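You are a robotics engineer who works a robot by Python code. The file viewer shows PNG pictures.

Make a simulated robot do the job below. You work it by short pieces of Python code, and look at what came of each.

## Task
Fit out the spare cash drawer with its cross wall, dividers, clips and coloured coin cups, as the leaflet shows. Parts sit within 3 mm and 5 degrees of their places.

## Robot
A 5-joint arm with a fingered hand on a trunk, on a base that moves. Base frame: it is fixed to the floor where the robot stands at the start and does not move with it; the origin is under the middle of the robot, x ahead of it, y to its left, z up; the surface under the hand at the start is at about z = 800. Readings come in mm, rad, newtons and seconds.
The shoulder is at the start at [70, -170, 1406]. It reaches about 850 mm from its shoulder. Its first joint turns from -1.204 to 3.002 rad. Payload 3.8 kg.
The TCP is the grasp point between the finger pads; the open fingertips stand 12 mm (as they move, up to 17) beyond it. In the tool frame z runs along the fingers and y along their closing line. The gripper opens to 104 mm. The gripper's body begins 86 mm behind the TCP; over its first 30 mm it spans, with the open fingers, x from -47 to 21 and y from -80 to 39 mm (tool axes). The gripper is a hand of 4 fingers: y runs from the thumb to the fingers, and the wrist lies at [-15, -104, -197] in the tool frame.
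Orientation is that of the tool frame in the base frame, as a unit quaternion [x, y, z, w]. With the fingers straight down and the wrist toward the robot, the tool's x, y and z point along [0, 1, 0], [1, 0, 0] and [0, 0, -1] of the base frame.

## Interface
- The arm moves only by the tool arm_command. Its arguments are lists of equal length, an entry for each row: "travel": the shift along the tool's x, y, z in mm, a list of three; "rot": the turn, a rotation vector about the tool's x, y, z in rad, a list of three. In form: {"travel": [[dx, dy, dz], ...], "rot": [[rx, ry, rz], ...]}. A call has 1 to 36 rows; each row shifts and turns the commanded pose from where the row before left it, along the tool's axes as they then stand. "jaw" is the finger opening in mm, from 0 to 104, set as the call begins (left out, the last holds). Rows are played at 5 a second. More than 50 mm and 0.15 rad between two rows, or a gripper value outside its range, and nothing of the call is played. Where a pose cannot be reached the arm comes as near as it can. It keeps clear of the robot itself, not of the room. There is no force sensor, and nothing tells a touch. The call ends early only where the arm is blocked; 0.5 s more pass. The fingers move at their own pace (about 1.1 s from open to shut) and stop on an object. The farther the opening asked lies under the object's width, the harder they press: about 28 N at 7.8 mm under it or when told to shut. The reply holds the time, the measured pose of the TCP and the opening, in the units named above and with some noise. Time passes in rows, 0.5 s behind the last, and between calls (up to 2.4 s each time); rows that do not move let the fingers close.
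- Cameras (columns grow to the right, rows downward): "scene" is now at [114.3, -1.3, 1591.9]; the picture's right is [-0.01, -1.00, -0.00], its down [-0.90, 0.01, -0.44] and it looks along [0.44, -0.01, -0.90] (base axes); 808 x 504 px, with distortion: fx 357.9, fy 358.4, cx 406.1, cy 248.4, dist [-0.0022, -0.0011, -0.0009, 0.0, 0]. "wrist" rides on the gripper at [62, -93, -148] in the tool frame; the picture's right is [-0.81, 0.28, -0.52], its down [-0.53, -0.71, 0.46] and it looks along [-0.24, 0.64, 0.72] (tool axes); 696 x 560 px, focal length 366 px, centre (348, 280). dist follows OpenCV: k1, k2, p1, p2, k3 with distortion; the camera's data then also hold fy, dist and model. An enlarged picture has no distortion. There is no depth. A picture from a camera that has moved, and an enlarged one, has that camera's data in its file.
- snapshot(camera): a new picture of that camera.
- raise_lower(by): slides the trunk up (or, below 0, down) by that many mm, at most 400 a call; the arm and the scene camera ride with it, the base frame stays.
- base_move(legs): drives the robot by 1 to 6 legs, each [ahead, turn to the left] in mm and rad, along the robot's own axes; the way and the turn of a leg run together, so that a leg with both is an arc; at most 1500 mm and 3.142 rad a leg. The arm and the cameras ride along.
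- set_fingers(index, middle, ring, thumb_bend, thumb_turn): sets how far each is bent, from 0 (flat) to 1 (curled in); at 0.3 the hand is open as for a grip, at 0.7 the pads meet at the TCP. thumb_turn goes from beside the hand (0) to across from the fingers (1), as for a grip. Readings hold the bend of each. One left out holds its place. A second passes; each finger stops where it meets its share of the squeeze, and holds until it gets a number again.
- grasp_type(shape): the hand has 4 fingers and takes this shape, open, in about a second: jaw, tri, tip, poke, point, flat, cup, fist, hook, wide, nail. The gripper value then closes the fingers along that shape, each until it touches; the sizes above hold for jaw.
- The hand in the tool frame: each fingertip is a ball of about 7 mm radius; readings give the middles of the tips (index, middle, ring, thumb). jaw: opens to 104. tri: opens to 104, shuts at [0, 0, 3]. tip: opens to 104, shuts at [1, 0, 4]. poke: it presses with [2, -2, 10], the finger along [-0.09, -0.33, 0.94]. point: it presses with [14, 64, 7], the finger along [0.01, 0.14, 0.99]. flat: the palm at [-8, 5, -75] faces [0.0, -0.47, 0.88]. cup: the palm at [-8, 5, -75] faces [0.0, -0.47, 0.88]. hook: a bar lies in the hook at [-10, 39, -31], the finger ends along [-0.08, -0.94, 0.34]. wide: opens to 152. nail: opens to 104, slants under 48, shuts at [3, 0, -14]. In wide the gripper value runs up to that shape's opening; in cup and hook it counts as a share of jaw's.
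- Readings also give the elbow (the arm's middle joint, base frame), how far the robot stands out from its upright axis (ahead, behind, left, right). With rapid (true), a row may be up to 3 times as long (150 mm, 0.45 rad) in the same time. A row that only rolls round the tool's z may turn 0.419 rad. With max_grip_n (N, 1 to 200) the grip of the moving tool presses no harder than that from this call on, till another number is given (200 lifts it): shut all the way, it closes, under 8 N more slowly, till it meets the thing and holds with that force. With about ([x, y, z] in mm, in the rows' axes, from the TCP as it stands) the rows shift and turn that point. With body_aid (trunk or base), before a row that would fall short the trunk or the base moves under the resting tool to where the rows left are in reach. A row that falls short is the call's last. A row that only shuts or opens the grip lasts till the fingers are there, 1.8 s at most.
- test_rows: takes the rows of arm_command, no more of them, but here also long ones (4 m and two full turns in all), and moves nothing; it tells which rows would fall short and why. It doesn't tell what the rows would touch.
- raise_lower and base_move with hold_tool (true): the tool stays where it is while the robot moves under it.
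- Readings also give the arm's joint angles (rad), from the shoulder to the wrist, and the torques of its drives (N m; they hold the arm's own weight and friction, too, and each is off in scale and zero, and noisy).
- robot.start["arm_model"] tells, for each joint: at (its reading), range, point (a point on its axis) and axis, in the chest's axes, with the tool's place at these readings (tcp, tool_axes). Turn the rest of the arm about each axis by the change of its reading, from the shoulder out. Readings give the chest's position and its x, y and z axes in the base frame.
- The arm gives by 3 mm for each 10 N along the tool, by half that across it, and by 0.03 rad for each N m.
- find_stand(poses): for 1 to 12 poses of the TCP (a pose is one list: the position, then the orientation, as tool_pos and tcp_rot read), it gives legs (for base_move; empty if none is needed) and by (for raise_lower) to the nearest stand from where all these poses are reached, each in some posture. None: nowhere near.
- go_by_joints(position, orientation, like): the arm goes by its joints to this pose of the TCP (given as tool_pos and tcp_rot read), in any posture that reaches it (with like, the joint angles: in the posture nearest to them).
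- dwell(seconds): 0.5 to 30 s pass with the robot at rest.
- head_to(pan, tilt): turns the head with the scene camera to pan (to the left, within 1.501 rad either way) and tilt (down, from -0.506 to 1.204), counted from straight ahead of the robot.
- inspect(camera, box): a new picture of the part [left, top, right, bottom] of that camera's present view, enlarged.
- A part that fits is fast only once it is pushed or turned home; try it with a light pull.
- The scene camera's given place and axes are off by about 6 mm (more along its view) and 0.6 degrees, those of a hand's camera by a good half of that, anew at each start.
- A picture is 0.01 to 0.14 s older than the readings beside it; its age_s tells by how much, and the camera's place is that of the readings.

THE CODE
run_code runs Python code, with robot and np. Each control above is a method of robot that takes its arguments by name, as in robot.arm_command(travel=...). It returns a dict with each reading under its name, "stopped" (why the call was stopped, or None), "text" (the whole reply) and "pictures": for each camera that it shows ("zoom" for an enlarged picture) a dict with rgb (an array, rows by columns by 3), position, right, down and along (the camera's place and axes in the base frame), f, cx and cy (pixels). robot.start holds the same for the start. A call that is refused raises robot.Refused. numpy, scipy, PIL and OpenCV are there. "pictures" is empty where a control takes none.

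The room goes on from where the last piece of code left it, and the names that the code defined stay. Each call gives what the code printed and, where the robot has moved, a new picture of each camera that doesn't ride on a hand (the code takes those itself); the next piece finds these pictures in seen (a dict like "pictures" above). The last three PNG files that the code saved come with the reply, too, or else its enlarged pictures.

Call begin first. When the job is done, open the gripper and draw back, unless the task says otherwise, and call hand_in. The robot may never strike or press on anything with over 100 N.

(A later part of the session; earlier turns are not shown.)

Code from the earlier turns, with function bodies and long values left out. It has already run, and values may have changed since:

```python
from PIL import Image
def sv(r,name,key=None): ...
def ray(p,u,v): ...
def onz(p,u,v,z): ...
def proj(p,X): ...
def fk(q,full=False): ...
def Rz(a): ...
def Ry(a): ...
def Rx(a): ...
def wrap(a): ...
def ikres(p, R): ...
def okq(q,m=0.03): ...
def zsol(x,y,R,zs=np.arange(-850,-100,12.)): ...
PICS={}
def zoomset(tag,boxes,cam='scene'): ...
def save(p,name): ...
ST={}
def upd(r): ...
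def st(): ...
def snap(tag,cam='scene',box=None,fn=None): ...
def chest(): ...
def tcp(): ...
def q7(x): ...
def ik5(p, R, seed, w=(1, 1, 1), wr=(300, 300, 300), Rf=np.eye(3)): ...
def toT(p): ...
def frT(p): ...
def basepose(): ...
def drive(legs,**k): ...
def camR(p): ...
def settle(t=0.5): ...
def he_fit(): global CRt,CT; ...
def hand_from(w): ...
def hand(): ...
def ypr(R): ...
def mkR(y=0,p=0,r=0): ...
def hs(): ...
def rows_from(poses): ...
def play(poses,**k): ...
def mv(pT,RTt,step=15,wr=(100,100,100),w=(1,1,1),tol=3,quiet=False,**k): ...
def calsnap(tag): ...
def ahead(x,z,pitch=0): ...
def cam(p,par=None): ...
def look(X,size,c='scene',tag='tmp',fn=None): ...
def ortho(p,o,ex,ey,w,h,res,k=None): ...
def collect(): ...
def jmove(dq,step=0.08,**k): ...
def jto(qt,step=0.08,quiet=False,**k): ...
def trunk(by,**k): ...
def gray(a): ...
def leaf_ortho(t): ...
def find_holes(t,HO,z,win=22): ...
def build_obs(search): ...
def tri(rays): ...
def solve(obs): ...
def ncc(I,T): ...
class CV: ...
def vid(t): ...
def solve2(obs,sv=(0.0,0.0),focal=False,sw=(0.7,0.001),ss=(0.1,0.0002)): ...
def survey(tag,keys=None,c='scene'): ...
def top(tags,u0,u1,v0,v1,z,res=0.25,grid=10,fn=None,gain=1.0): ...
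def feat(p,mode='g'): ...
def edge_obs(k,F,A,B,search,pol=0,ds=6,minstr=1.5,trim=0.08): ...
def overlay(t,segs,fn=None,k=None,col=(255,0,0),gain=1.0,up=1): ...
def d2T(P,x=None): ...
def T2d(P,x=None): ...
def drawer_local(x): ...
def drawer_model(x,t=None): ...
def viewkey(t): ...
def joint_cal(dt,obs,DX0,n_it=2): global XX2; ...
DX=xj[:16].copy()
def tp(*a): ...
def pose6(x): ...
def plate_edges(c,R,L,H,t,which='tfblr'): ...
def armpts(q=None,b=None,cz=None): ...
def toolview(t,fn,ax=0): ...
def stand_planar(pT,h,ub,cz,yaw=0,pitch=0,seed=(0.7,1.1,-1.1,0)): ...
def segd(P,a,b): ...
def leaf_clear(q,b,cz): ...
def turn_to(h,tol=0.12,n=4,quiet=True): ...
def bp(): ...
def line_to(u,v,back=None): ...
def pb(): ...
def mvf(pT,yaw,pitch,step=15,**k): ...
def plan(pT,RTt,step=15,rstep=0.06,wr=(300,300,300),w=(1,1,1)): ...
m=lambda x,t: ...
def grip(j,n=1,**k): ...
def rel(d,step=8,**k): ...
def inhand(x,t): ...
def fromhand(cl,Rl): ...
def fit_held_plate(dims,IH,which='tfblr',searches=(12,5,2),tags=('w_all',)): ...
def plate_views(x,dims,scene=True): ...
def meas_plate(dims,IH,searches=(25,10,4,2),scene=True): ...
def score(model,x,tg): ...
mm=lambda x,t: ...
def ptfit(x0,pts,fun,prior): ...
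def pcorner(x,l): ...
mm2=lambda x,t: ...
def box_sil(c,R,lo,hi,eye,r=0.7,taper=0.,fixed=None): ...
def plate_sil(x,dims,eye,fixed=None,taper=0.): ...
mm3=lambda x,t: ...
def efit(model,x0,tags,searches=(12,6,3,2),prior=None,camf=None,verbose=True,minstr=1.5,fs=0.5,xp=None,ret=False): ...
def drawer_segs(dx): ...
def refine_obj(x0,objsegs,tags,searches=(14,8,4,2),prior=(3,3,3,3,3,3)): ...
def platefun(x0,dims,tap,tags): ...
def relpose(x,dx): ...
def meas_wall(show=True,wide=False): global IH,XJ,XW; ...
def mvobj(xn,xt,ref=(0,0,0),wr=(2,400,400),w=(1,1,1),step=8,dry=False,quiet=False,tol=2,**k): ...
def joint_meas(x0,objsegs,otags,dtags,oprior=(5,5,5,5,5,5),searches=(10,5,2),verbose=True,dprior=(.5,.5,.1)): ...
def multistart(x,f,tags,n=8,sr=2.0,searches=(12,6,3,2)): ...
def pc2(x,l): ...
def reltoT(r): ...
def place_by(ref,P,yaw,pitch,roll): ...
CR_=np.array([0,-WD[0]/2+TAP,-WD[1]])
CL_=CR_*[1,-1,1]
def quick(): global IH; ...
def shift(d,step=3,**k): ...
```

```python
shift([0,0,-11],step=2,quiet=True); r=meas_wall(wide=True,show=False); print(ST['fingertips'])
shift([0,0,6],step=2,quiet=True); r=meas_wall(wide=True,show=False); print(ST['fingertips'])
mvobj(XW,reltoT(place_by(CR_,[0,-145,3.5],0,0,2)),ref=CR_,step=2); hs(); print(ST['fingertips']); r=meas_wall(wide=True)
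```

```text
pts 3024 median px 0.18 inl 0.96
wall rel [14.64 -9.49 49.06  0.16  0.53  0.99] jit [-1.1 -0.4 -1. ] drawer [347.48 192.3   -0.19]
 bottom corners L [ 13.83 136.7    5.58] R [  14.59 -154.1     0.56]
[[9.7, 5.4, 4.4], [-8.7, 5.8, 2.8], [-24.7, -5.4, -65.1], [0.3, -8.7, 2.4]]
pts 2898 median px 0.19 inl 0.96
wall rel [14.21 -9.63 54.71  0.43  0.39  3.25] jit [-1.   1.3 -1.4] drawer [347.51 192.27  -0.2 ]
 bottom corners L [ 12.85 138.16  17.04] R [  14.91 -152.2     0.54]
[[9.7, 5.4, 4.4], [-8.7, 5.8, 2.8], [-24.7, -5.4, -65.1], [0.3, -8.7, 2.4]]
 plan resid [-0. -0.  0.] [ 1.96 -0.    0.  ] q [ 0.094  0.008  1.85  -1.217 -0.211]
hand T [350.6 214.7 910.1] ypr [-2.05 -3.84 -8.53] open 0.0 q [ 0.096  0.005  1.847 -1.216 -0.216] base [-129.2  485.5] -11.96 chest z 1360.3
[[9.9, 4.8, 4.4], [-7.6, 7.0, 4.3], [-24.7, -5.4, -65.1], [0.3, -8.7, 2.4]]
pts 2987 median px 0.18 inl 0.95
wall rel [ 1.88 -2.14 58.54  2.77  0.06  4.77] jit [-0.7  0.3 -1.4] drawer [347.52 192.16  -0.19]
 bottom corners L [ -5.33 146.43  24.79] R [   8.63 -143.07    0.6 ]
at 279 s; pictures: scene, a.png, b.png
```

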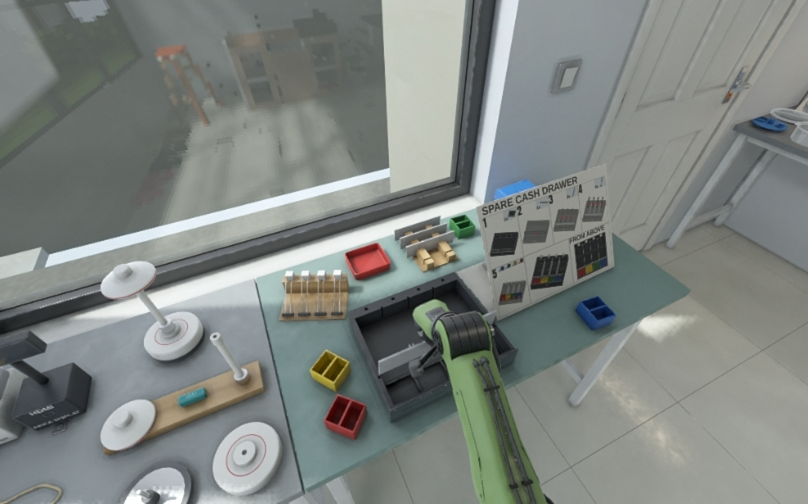

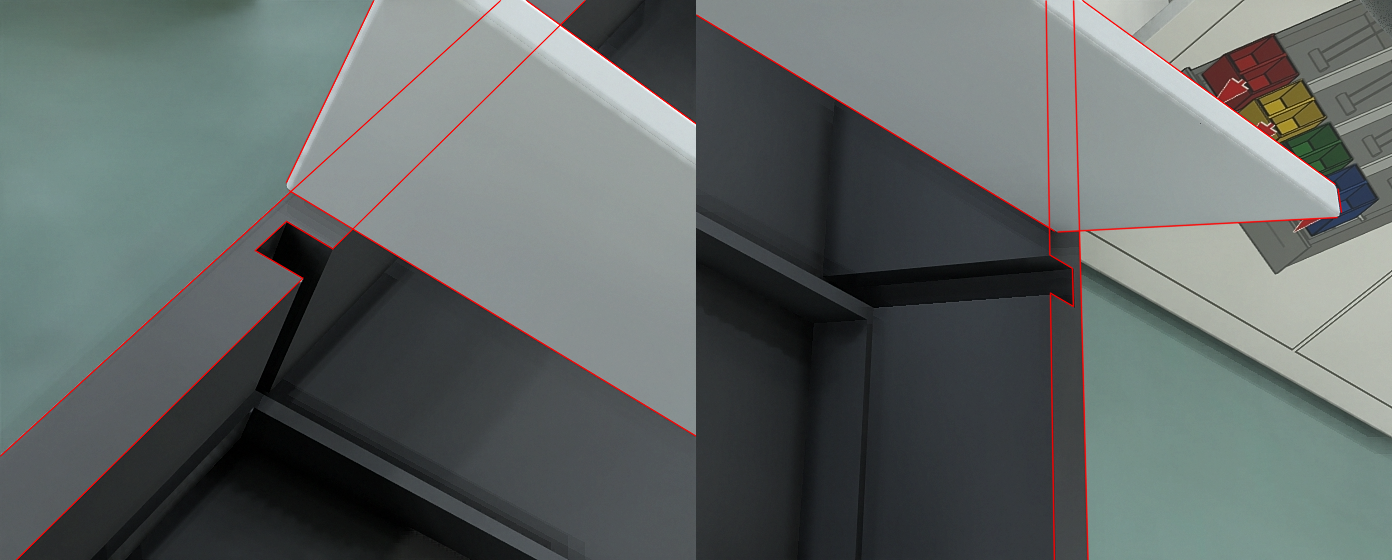

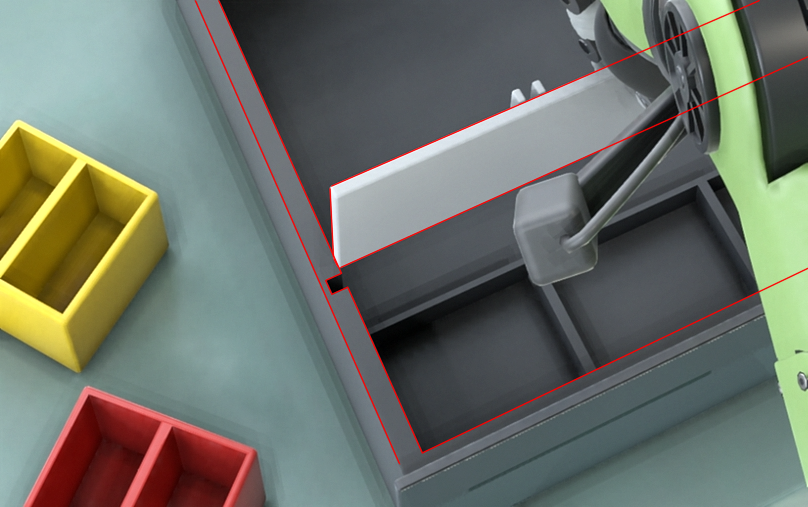

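```python
mvobj(XW,reltoT(place_by(CR_,[0.5,-145.6,0.6],0,0,4.8)),ref=CR_,step=1.5); hs(); print(ST['fingertips']); r=meas_wall(wide=True)
```

```text
plan resid [-0. -0.  0.] [ 1.64 -0.    0.  ] q [ 0.104  0.018  1.856 -1.24  -0.153]
hand T [349.5 210.7 916. ] ypr [-5.31 -3.83 -6.63] open 0.0 q [ 0.103  0.019  1.855 -1.237 -0.148] base [-129.2  485.5] -11.96 chest z 1360.3
[[8.7, 5.4, 3.9], [-9.5, 7.1, 4.2], [-24.7, -5.4, -65.1], [0.3, -8.7, 2.4]]
pts 3008 median px 0.18 inl 0.95
wall rel [ 0.54 -6.49 61.   -0.78 -0.44 10.02] jit [-1.4  0.  -0.3] drawer [347.52 192.16  -0.2 ]
 bottom corners L [  2.75 144.7   41.  ] R [  -0.76 -141.69   -9.59]
at 281 s; pictures: scene, a.png, b.png
```

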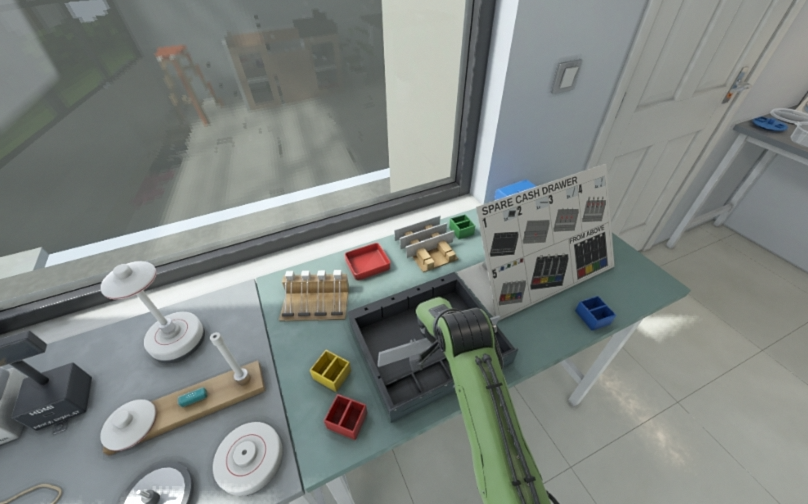

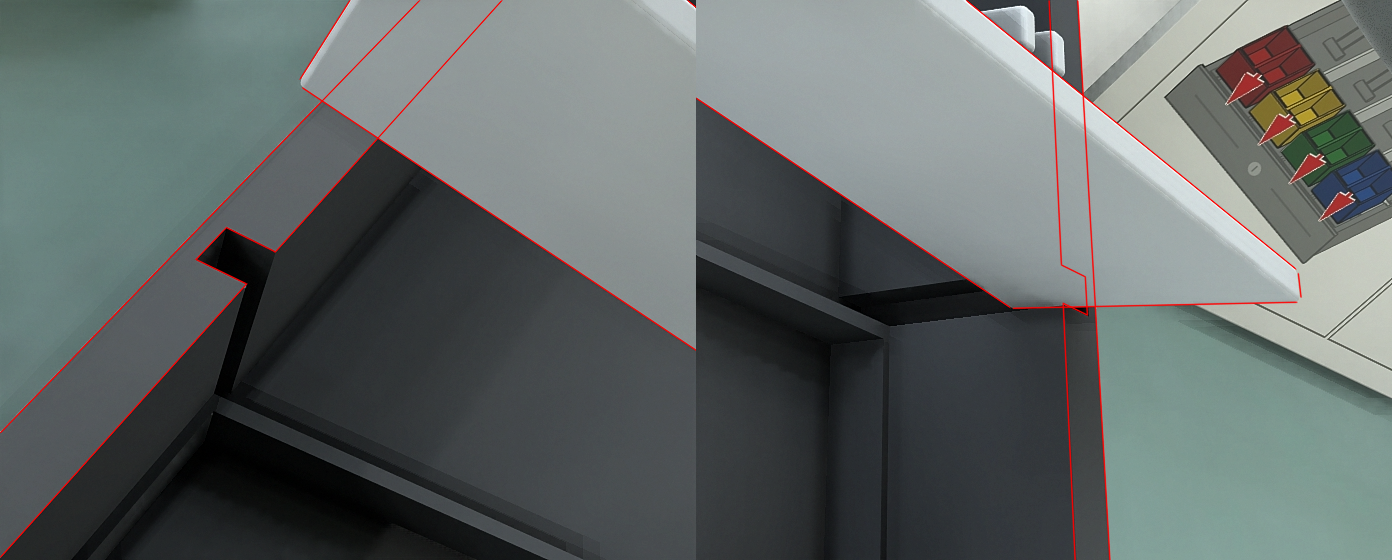

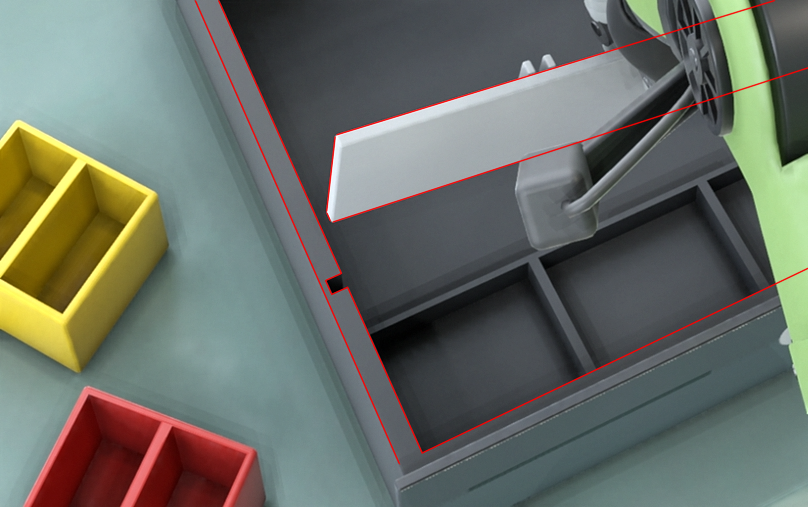

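```python
mvobj(XW,reltoT(place_by(CL_,[0,144.8,22],0,0,10)),ref=CL_,step=2); print(ST['fingertips']); r=meas_wall(wide=True)
```

```text
plan resid [ 0.  0. -0.] [-0.46  0.   -0.  ] q [ 0.091  0.017  1.807 -1.183 -0.166]
[[8.4, 5.3, 3.4], [-9.5, 7.1, 4.2], [-24.7, -5.4, -65.1], [1.0, -8.6, 3.2]]
pts 3073 median px 0.24 inl 0.93
wall rel [-0.01 -6.53 43.51 -0.32 -0.01  9.94] jit [-1.7 -0.6 -0.2] drawer [347.53 192.21  -0.2 ]
 bottom corners L [  0.85 144.65  23.29] R [  -0.76 -141.83  -26.89]
at 284 s; pictures: scene, a.png, b.png
```

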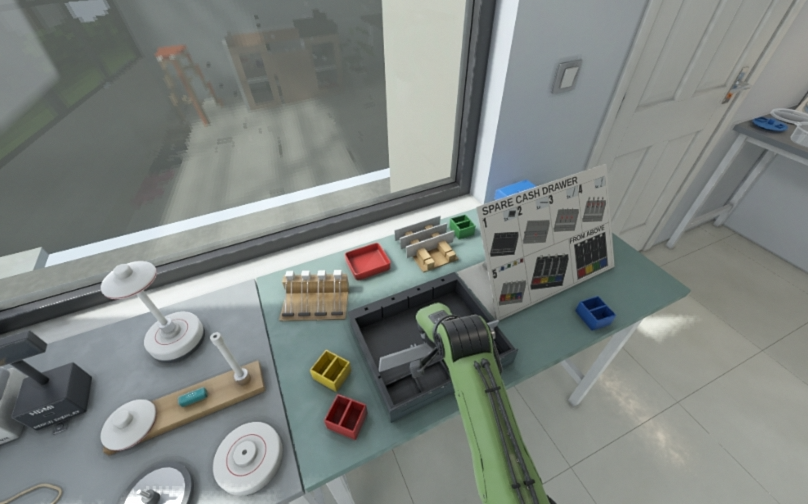

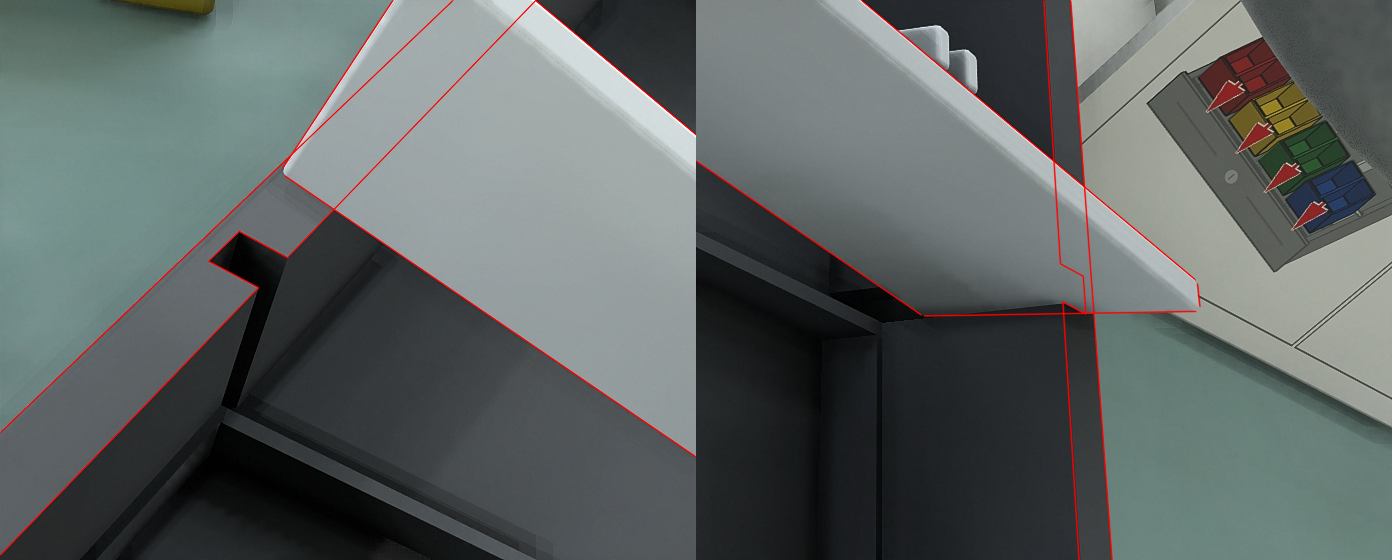

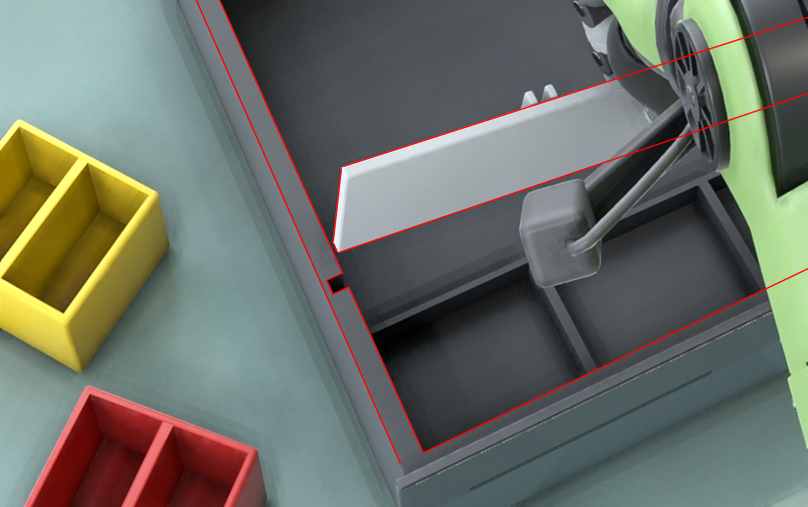

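```python
shift([-0.3,1.6,-12],step=1.5,quiet=True); print(ST['fingertips']); r=meas_wall(wide=True)
```

```text
[[8.4, 5.3, 3.4], [-9.5, 7.1, 4.2], [-24.7, -5.4, -65.1], [1.0, -8.6, 3.2]]
pts 3167 median px 0.22 inl 0.93
wall rel [-0.55 -3.9  33.47 -0.11 -0.07  5.93] jit [-1.1 -0.6 -0.9] drawer [347.44 192.21  -0.21]
 bottom corners L [ -0.23 145.5    2.75] R [  -0.74 -143.79  -27.31]
at 287 s; pictures: scene, a.png, b.png
```

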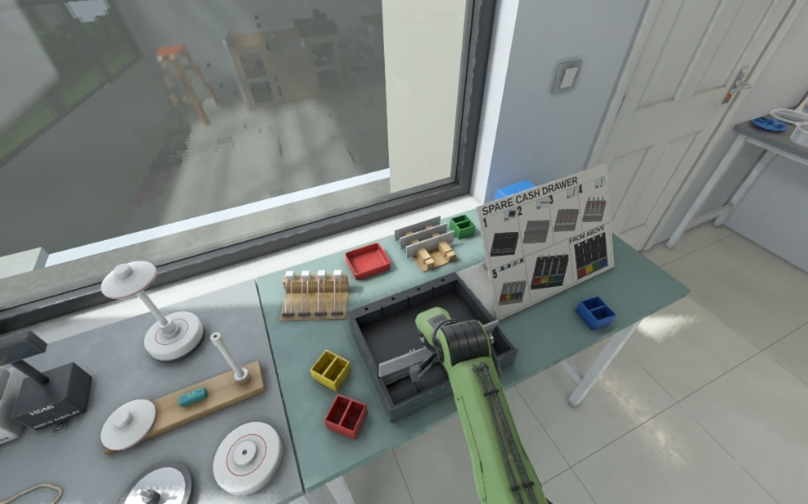

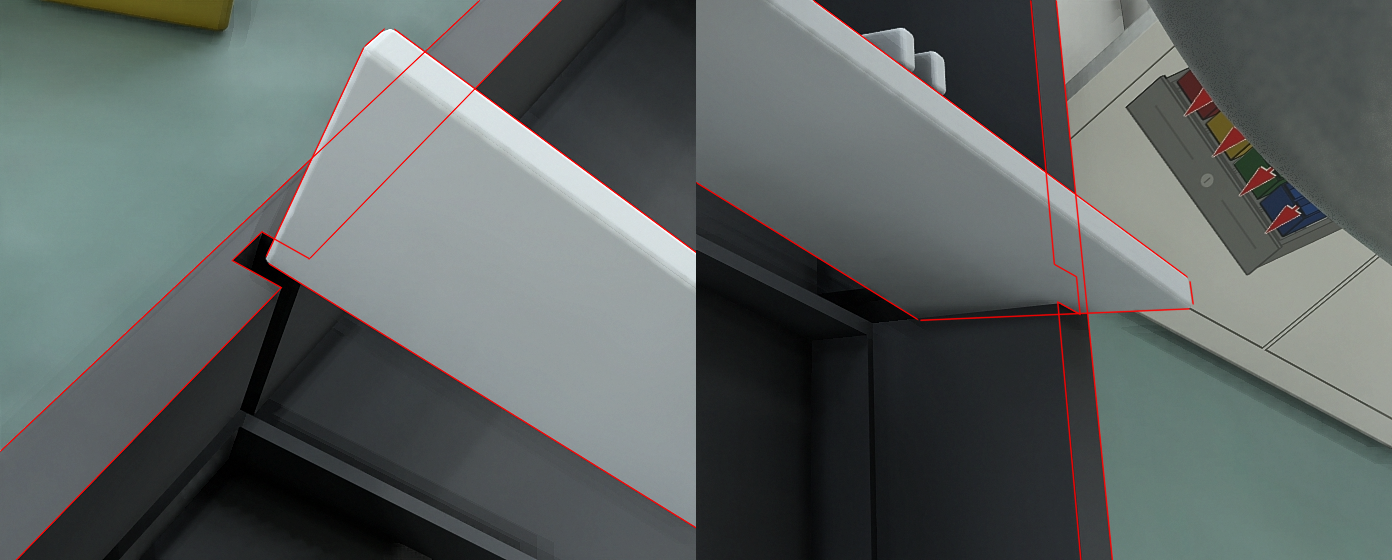

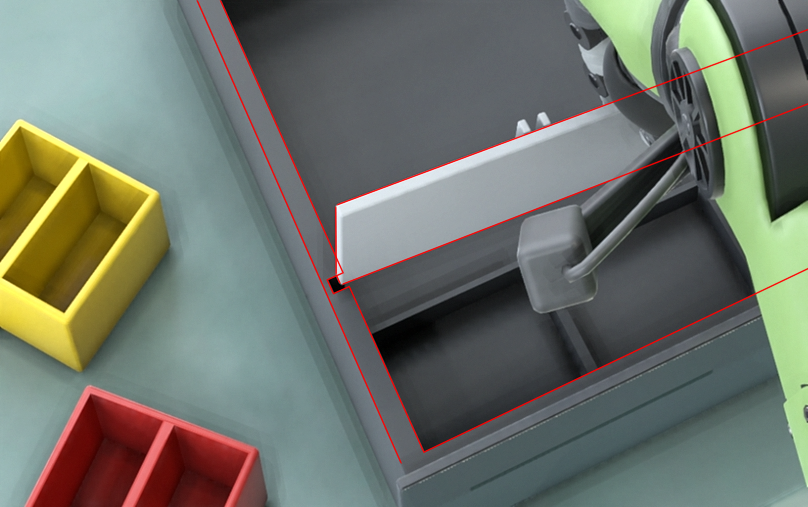

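```python
shift([0,1.2,-7],step=1.2,quiet=True); print(ST['fingertips']); r=meas_wall(wide=True); print(ST['joint torques'])
```

```text
[[9.5, 5.7, 3.8], [-9.5, 7.1, 4.2], [-24.7, -5.4, -65.1], [-0.6, -9.4, 3.3]]
pts 3188 median px 0.22 inl 0.91
wall rel [ 0.15 -2.51 26.81  0.03  0.19  3.86] jit [-1.5  0.7  0.4] drawer [347.44 192.09  -0.2 ]
 bottom corners L [ -0.05 145.68  -9.31] R [   0.05 -144.51  -28.87]
[11.29, 1.35, -0.28, 6.03, 0.18, 0.96, -0.17]
at 289 s; pictures: scene, a.png, b.png
```

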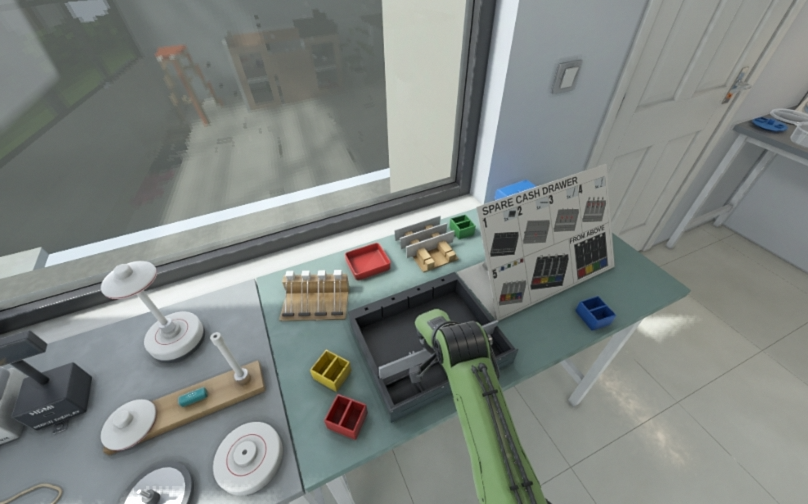

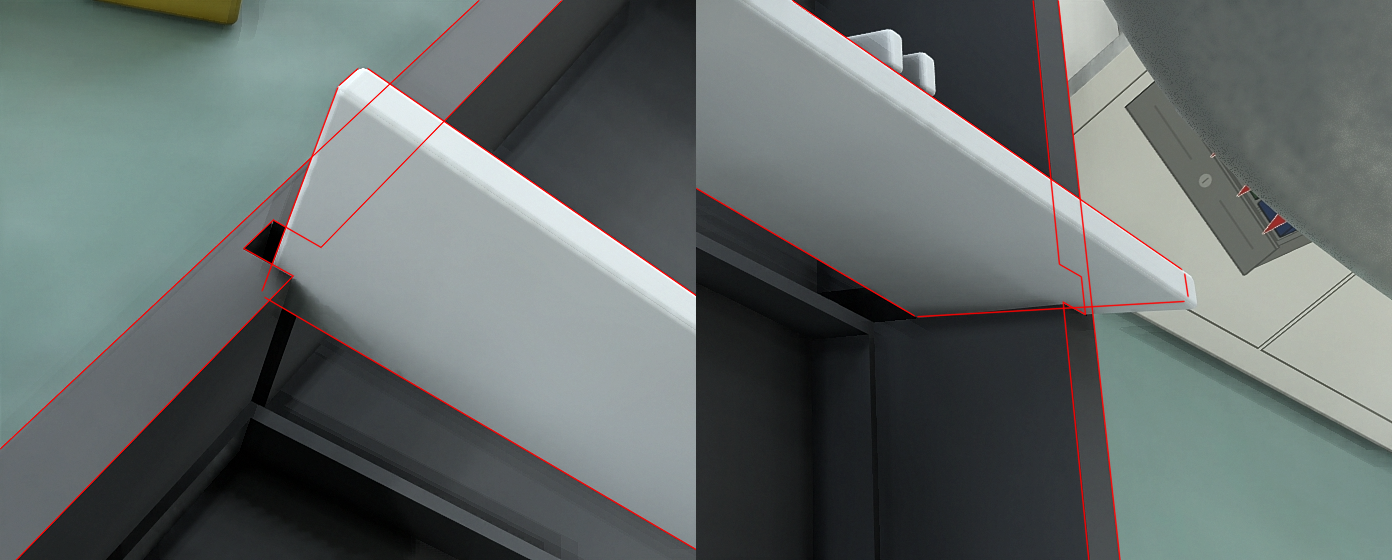

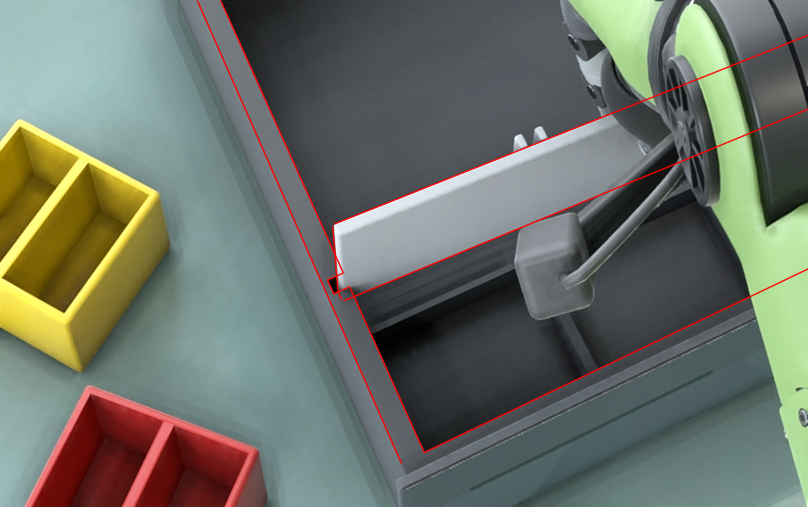

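```python
shift([0,1.8,-14],step=1.5,quiet=True); print(ST['fingertips']); r=meas_wall(wide=True,show=False); print(ST['joint torques'])
shift([0,-r[1]*0.7,-14],step=1.5,quiet=True); print(ST['fingertips']); r=meas_wall(wide=True); print(ST['joint torques']); hs()
```

```text
[[9.4, 5.7, 3.9], [-9.5, 7.1, 4.2], [-24.7, -5.4, -65.1], [-0.6, -9.4, 3.3]]
pts 3153 median px 0.24 inl 0.92
wall rel [ 0.8  -0.46 13.77  0.01  0.43 -0.82] jit [-2.4  0.3 -0.4] drawer [347.33 192.19  -0.19]
 bottom corners L [  0.41 144.29 -34.31] R [   0.5  -146.52  -30.14]
[11.24, 0.88, 0.08, 5.82, 0.19, 0.94, -0.08]
[[10.3, 5.4, 3.9], [-9.7, 7.0, 4.5], [-24.7, -5.4, -65.1], [-0.6, -9.4, 3.3]]
pts 2874 median px 0.22 inl 0.92
wall rel [ 8.74  8.9  -9.32 -4.32 -1.88 -8.12] jit [-1.8  0.7 -0.4] drawer [347.4  192.11  -0.19]
 bottom corners L [ 21.26 145.82 -75.35] R [  -1.79 -141.19  -34.32]
[10.48, 0.77, -0.2, 5.7, 0.16, 0.8, -0.14]
hand T [348.8 213.7 852.7] ypr [-4.22 -3.19 -6.99] open 0.8 q [ 0.073  0.012  1.67  -1.031 -0.168] base [-130.3  486.2] -11.96 chest z 1359.0
at 295 s; pictures: scene, a.png, b.png
```

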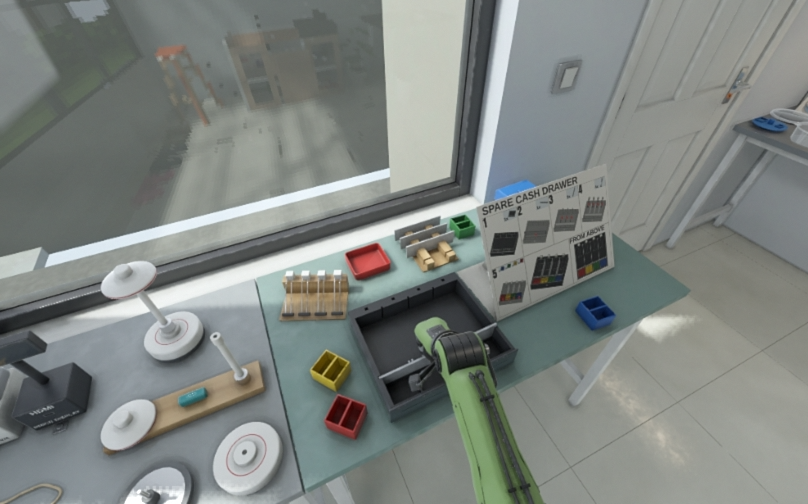

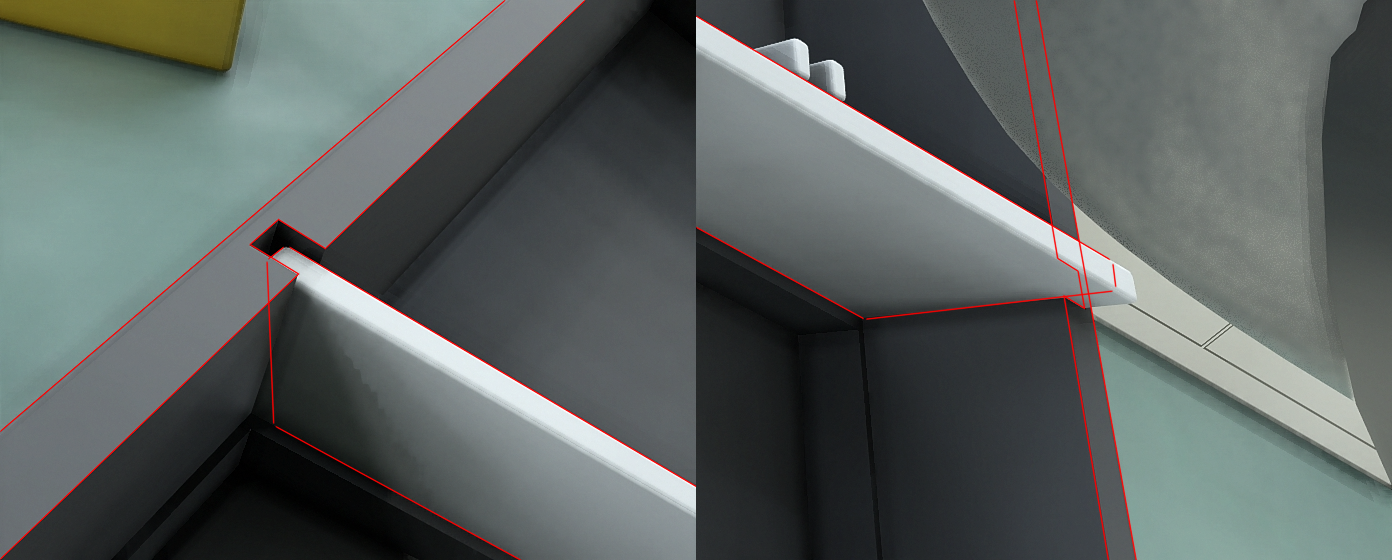

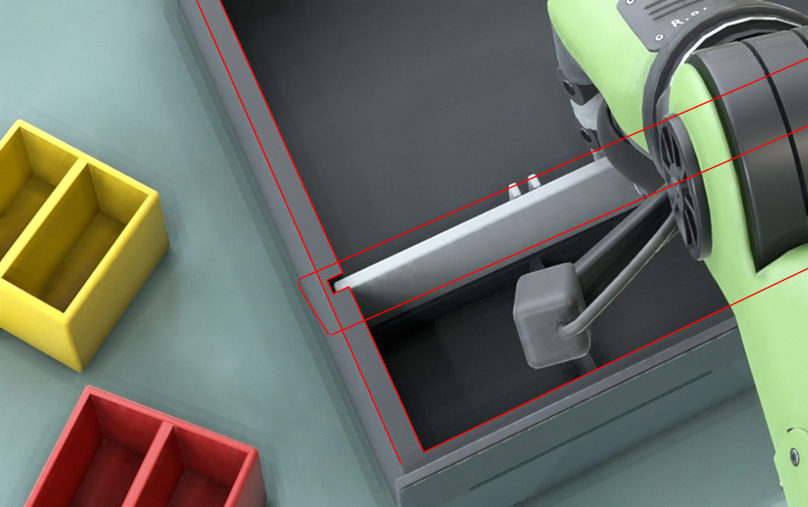

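```python
def reg_cam(dtags,searches=(8,4,2)):
    "wrist jitter and drawer pose from the drawer's edges only"
    X,model,camf=joint_meas(np.zeros(6),lambda x,t:[],[],dtags,searches=searches); return X,camf
X,camf=reg_cam(['w_sL','w_sR','w_B','w_all','s_sL','s_B']); print(X[6:])
def on_plane(k,u,v,P0,n):
    o,d=ray(k,u,v); return o+d*((np.array(P0)-o)@n)/(d@n)
Rd=Rz(np.radians(X[14])); dxx=np.r_[X[12:15],DX[3]]
for t,pts in(('w_sR',[(1136-696,301),(1131-696,274),(1090-696,308),(865-696,319),(760-696,54)]),('w_sL',[(274,257),(287,248),(690,513)])):
    for (u,v) in pts: print(t,(u,v),[T2d(on_plane(camf(X,t),u,v,d2T([o,0,0],dxx),Rd[:,0]),dxx).round(1) for o in(-2.35,2.35)])
look(d2T([0,-146,3]),40,'wrist',tag='z1',fn='a.png'); look(d2T([0,146,-3]),40,'wrist',tag='z2',fn='b.png')
```

```text
pts 1593 median px 0.21 inl 0.94
[ -1.722   0.779  -0.416  -0.001   0.001   0.001 347.374 192.08   -0.18 ]
w_sR (440, 301) [array([  -2.4, -149. ,    8. ]), array([   2.4, -162.4,    2. ])]
w_sR (435, 274) [array([  -2.3, -138.1,   13. ]), array([   2.3, -150.9,    7.2])]
w_sR (394, 308) [array([  -2.3, -150.1,    0.2]), array([   2.4, -163.5,   -6.3])]
w_sR (169, 319) [array([  -2.4, -145.4,  -37. ]), array([   2.3, -158.5,  -45.4])]
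w_sR (64, 54) [array([ -2.4, -52.2,  10.2]), array([  2.3, -60.5,   4.3])]
w_sL (274, 257) [array([ -2.3, 145.8,  -0.3]), array([  2.4, 147.5,  -6.8])]
w_sL (287, 248) [array([ -2.4, 144.7,   2.7]), array([  2.4, 146.4,  -3.6])]
w_sL (690, 513) [array([-2.4, 84.7, -1.1]), array([ 2.4, 83.3, -7.6])]
at 295 s; pictures: a.png, b.png
```

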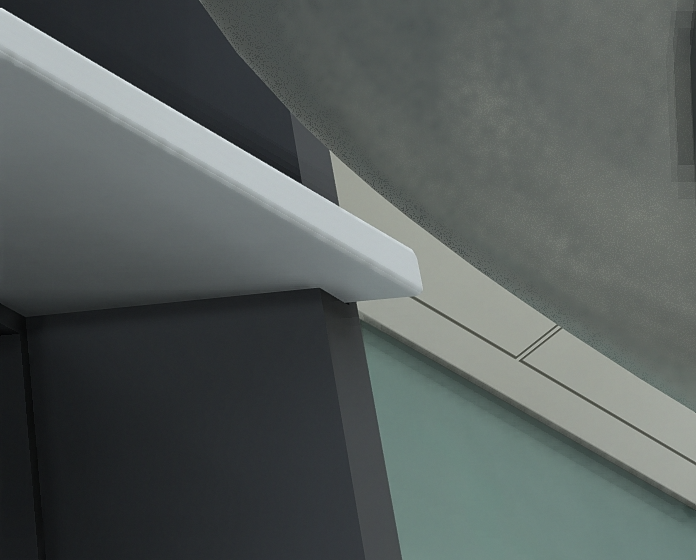

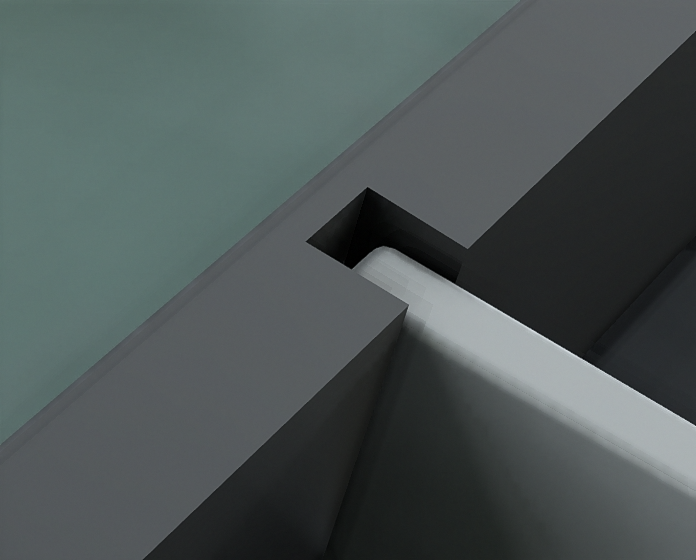

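```python
def hshift(d,step=1.5,wr=(30,300,300),**k):
    "shift the hand by d in the drawer's axes"
    p,R=hand(); xn=np.r_[p,0,0,0]; xt=xn.copy(); xt[:3]+=Rz(np.radians(DX[2]))@np.array(d,float); return mvobj(xn,xt,step=step,wr=wr,quiet=True,**k)
hshift([0,1.5,-1],step=0.7); hshift([0,0,-4],step=1)
snap('t','wrist',fn='a.png')
grip(16,max_grip_n=12)
snap('t','wrist',fn='b.png')
look(d2T([0,-146,-3]),60,'wrist',tag='z1'); look(d2T([0,146,-3]),60,'wrist',tag='z2'); Image.fromarray(np.hstack([PICS['z2']['rgb'],PICS['z1']['rgb']])).save('c.png')
```

```text
open 15.2 [0.63, 0.64, 0.95, 0.64, 1.0] [[9.4, 15.4, 3.9], [-9.3, 14.5, 4.3], [-25.2, -6.4, -55.0], [-0.3, -15.0, 3.2]]
at 300 s; pictures: scene, a.png, b.png, c.png
```

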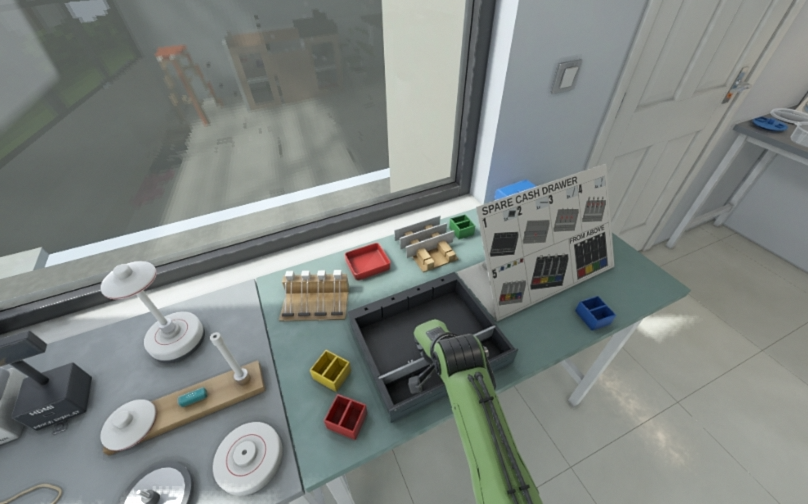

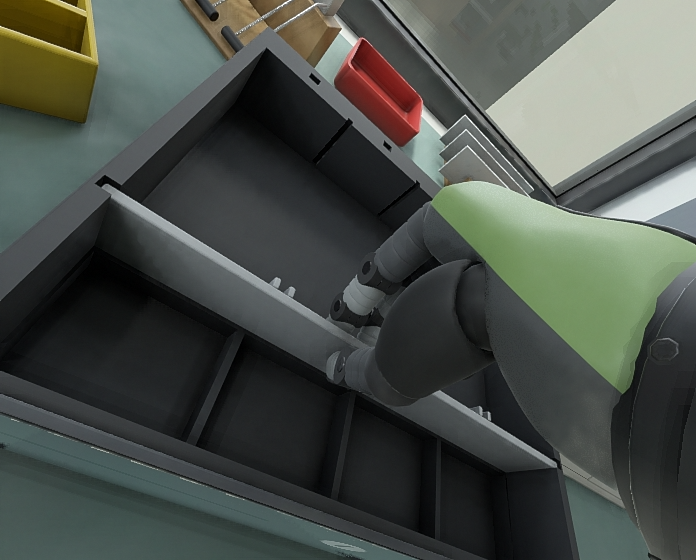

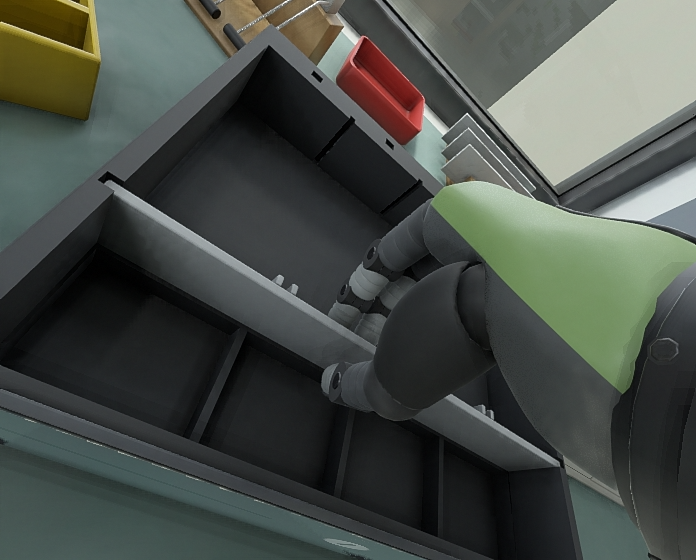

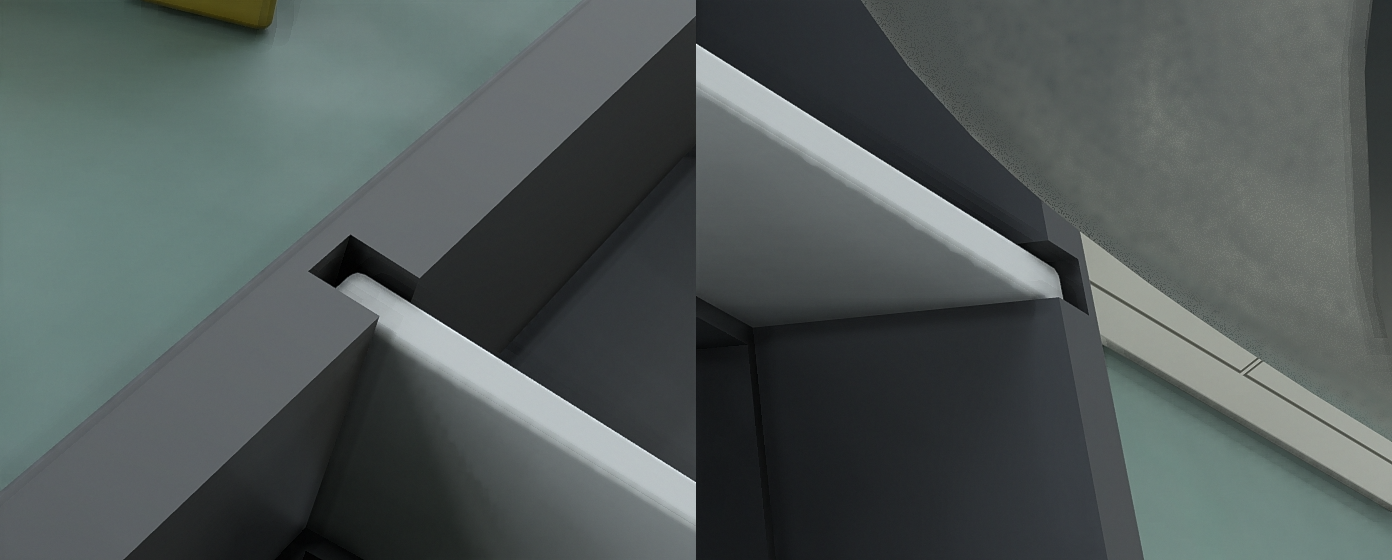

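```python
hshift([0,0,30],step=5); hshift([-30,0,50],step=10); hs()
for nm,P,cm,s in(('w_sL',[0,130,-15],'wrist',110),('w_sR',[0,-130,-15],'wrist',130),('w_B',[150,70,-20],'wrist',200),('w_M',[0,60,-15],'wrist',110),('s_sL',[0,100,-15],'scene',140),('s_B',[150,70,-20],'scene',160)): look(d2T(P),s,cm,tag=nm)
snap('w_all','wrist')
X,camf=reg_cam(['w_sL','w_sR','w_B','w_all','s_sL','s_B']); dxx=np.r_[X[12:15],DX[3]]; print(X[6:])
def mdl(x,t):
    fl,zl,zr,du=x[:4]; L=lambda a,b:(d2T(a,dxx),d2T(b,dxx),0)
    out=[L([du+2.0,140,zl],[du+2.0,-140,zr])]
    if t in('w_B','s_B'): out=[L([162.57,140,fl],[162.57,-60,fl])]
    return out
x=efit(mdl,[-49,-3,-3,0],['w_sL','w_sR','w_B','w_M','s_sL','s_B'],camf=lambda x,t:camf(X,t),searches=(8,4,2),prior=[5,5,5,.3],minstr=1); print(x)
Image.fromarray(np.hstack([overlay(t,mdl(x,t),k=camf(X,t),gain=1.8) for t in('w_B','w_sL')])).save('a.png'); overlay('s_B',mdl(x,'s_B'),'b.png',gain=1.8)
```

```text
hand T [317.4 215.3 925.6] ypr [-4.49 -3.15 -7.31] open 15.2 q [ 0.028  0.024  1.99  -1.306 -0.159] base [-129.   485.6] -11.96 chest z 1359.2
pts 1710 median px 0.22 inl 0.96
[ -1.045  -0.276  -0.813  -0.001   0.003   0.001 347.509 192.054  -0.157]
pts 475 median px 0.08 inl 0.97
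[-48.016  -2.993  -2.976   0.28 ]
at 304 s; pictures: scene, a.png, b.png
```

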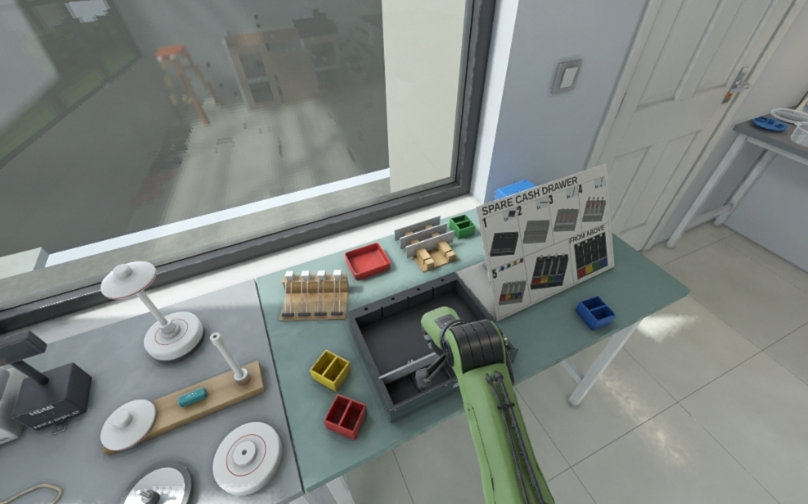

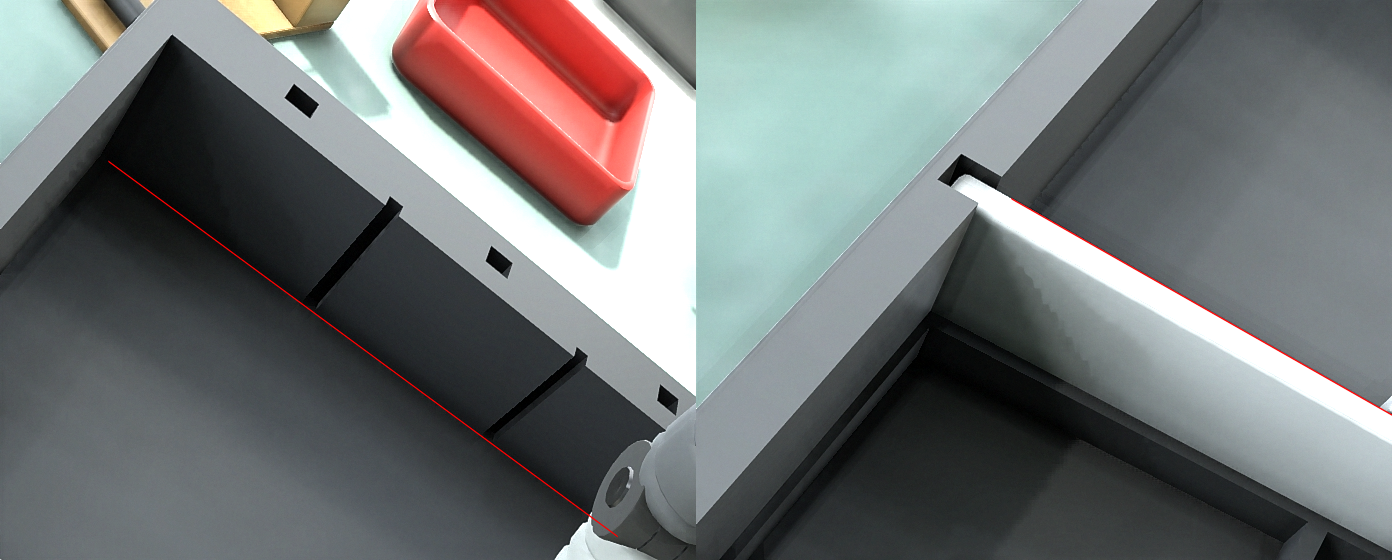

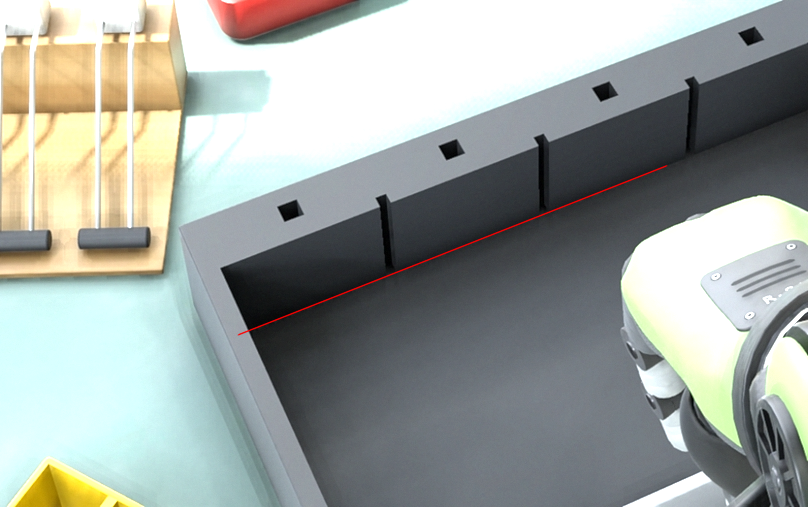

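```python
trunk(115); hs()
upd(robot.head_to(pan=0.15,tilt=1.2)); settle(); p=snap('legs',fn='a.png'); snap('legz',box=[280,250,520,400],fn='b.png')
```

```text
hand T [ 317.9  216.1 1040.9] ypr [-4.63 -3.17 -7.27] open 15.2 q [ 0.028  0.024  1.988 -1.302 -0.159] base [-130.   485.8] -11.96 chest z 1475.0
at 308 s; pictures: scene, a.png, b.png
```

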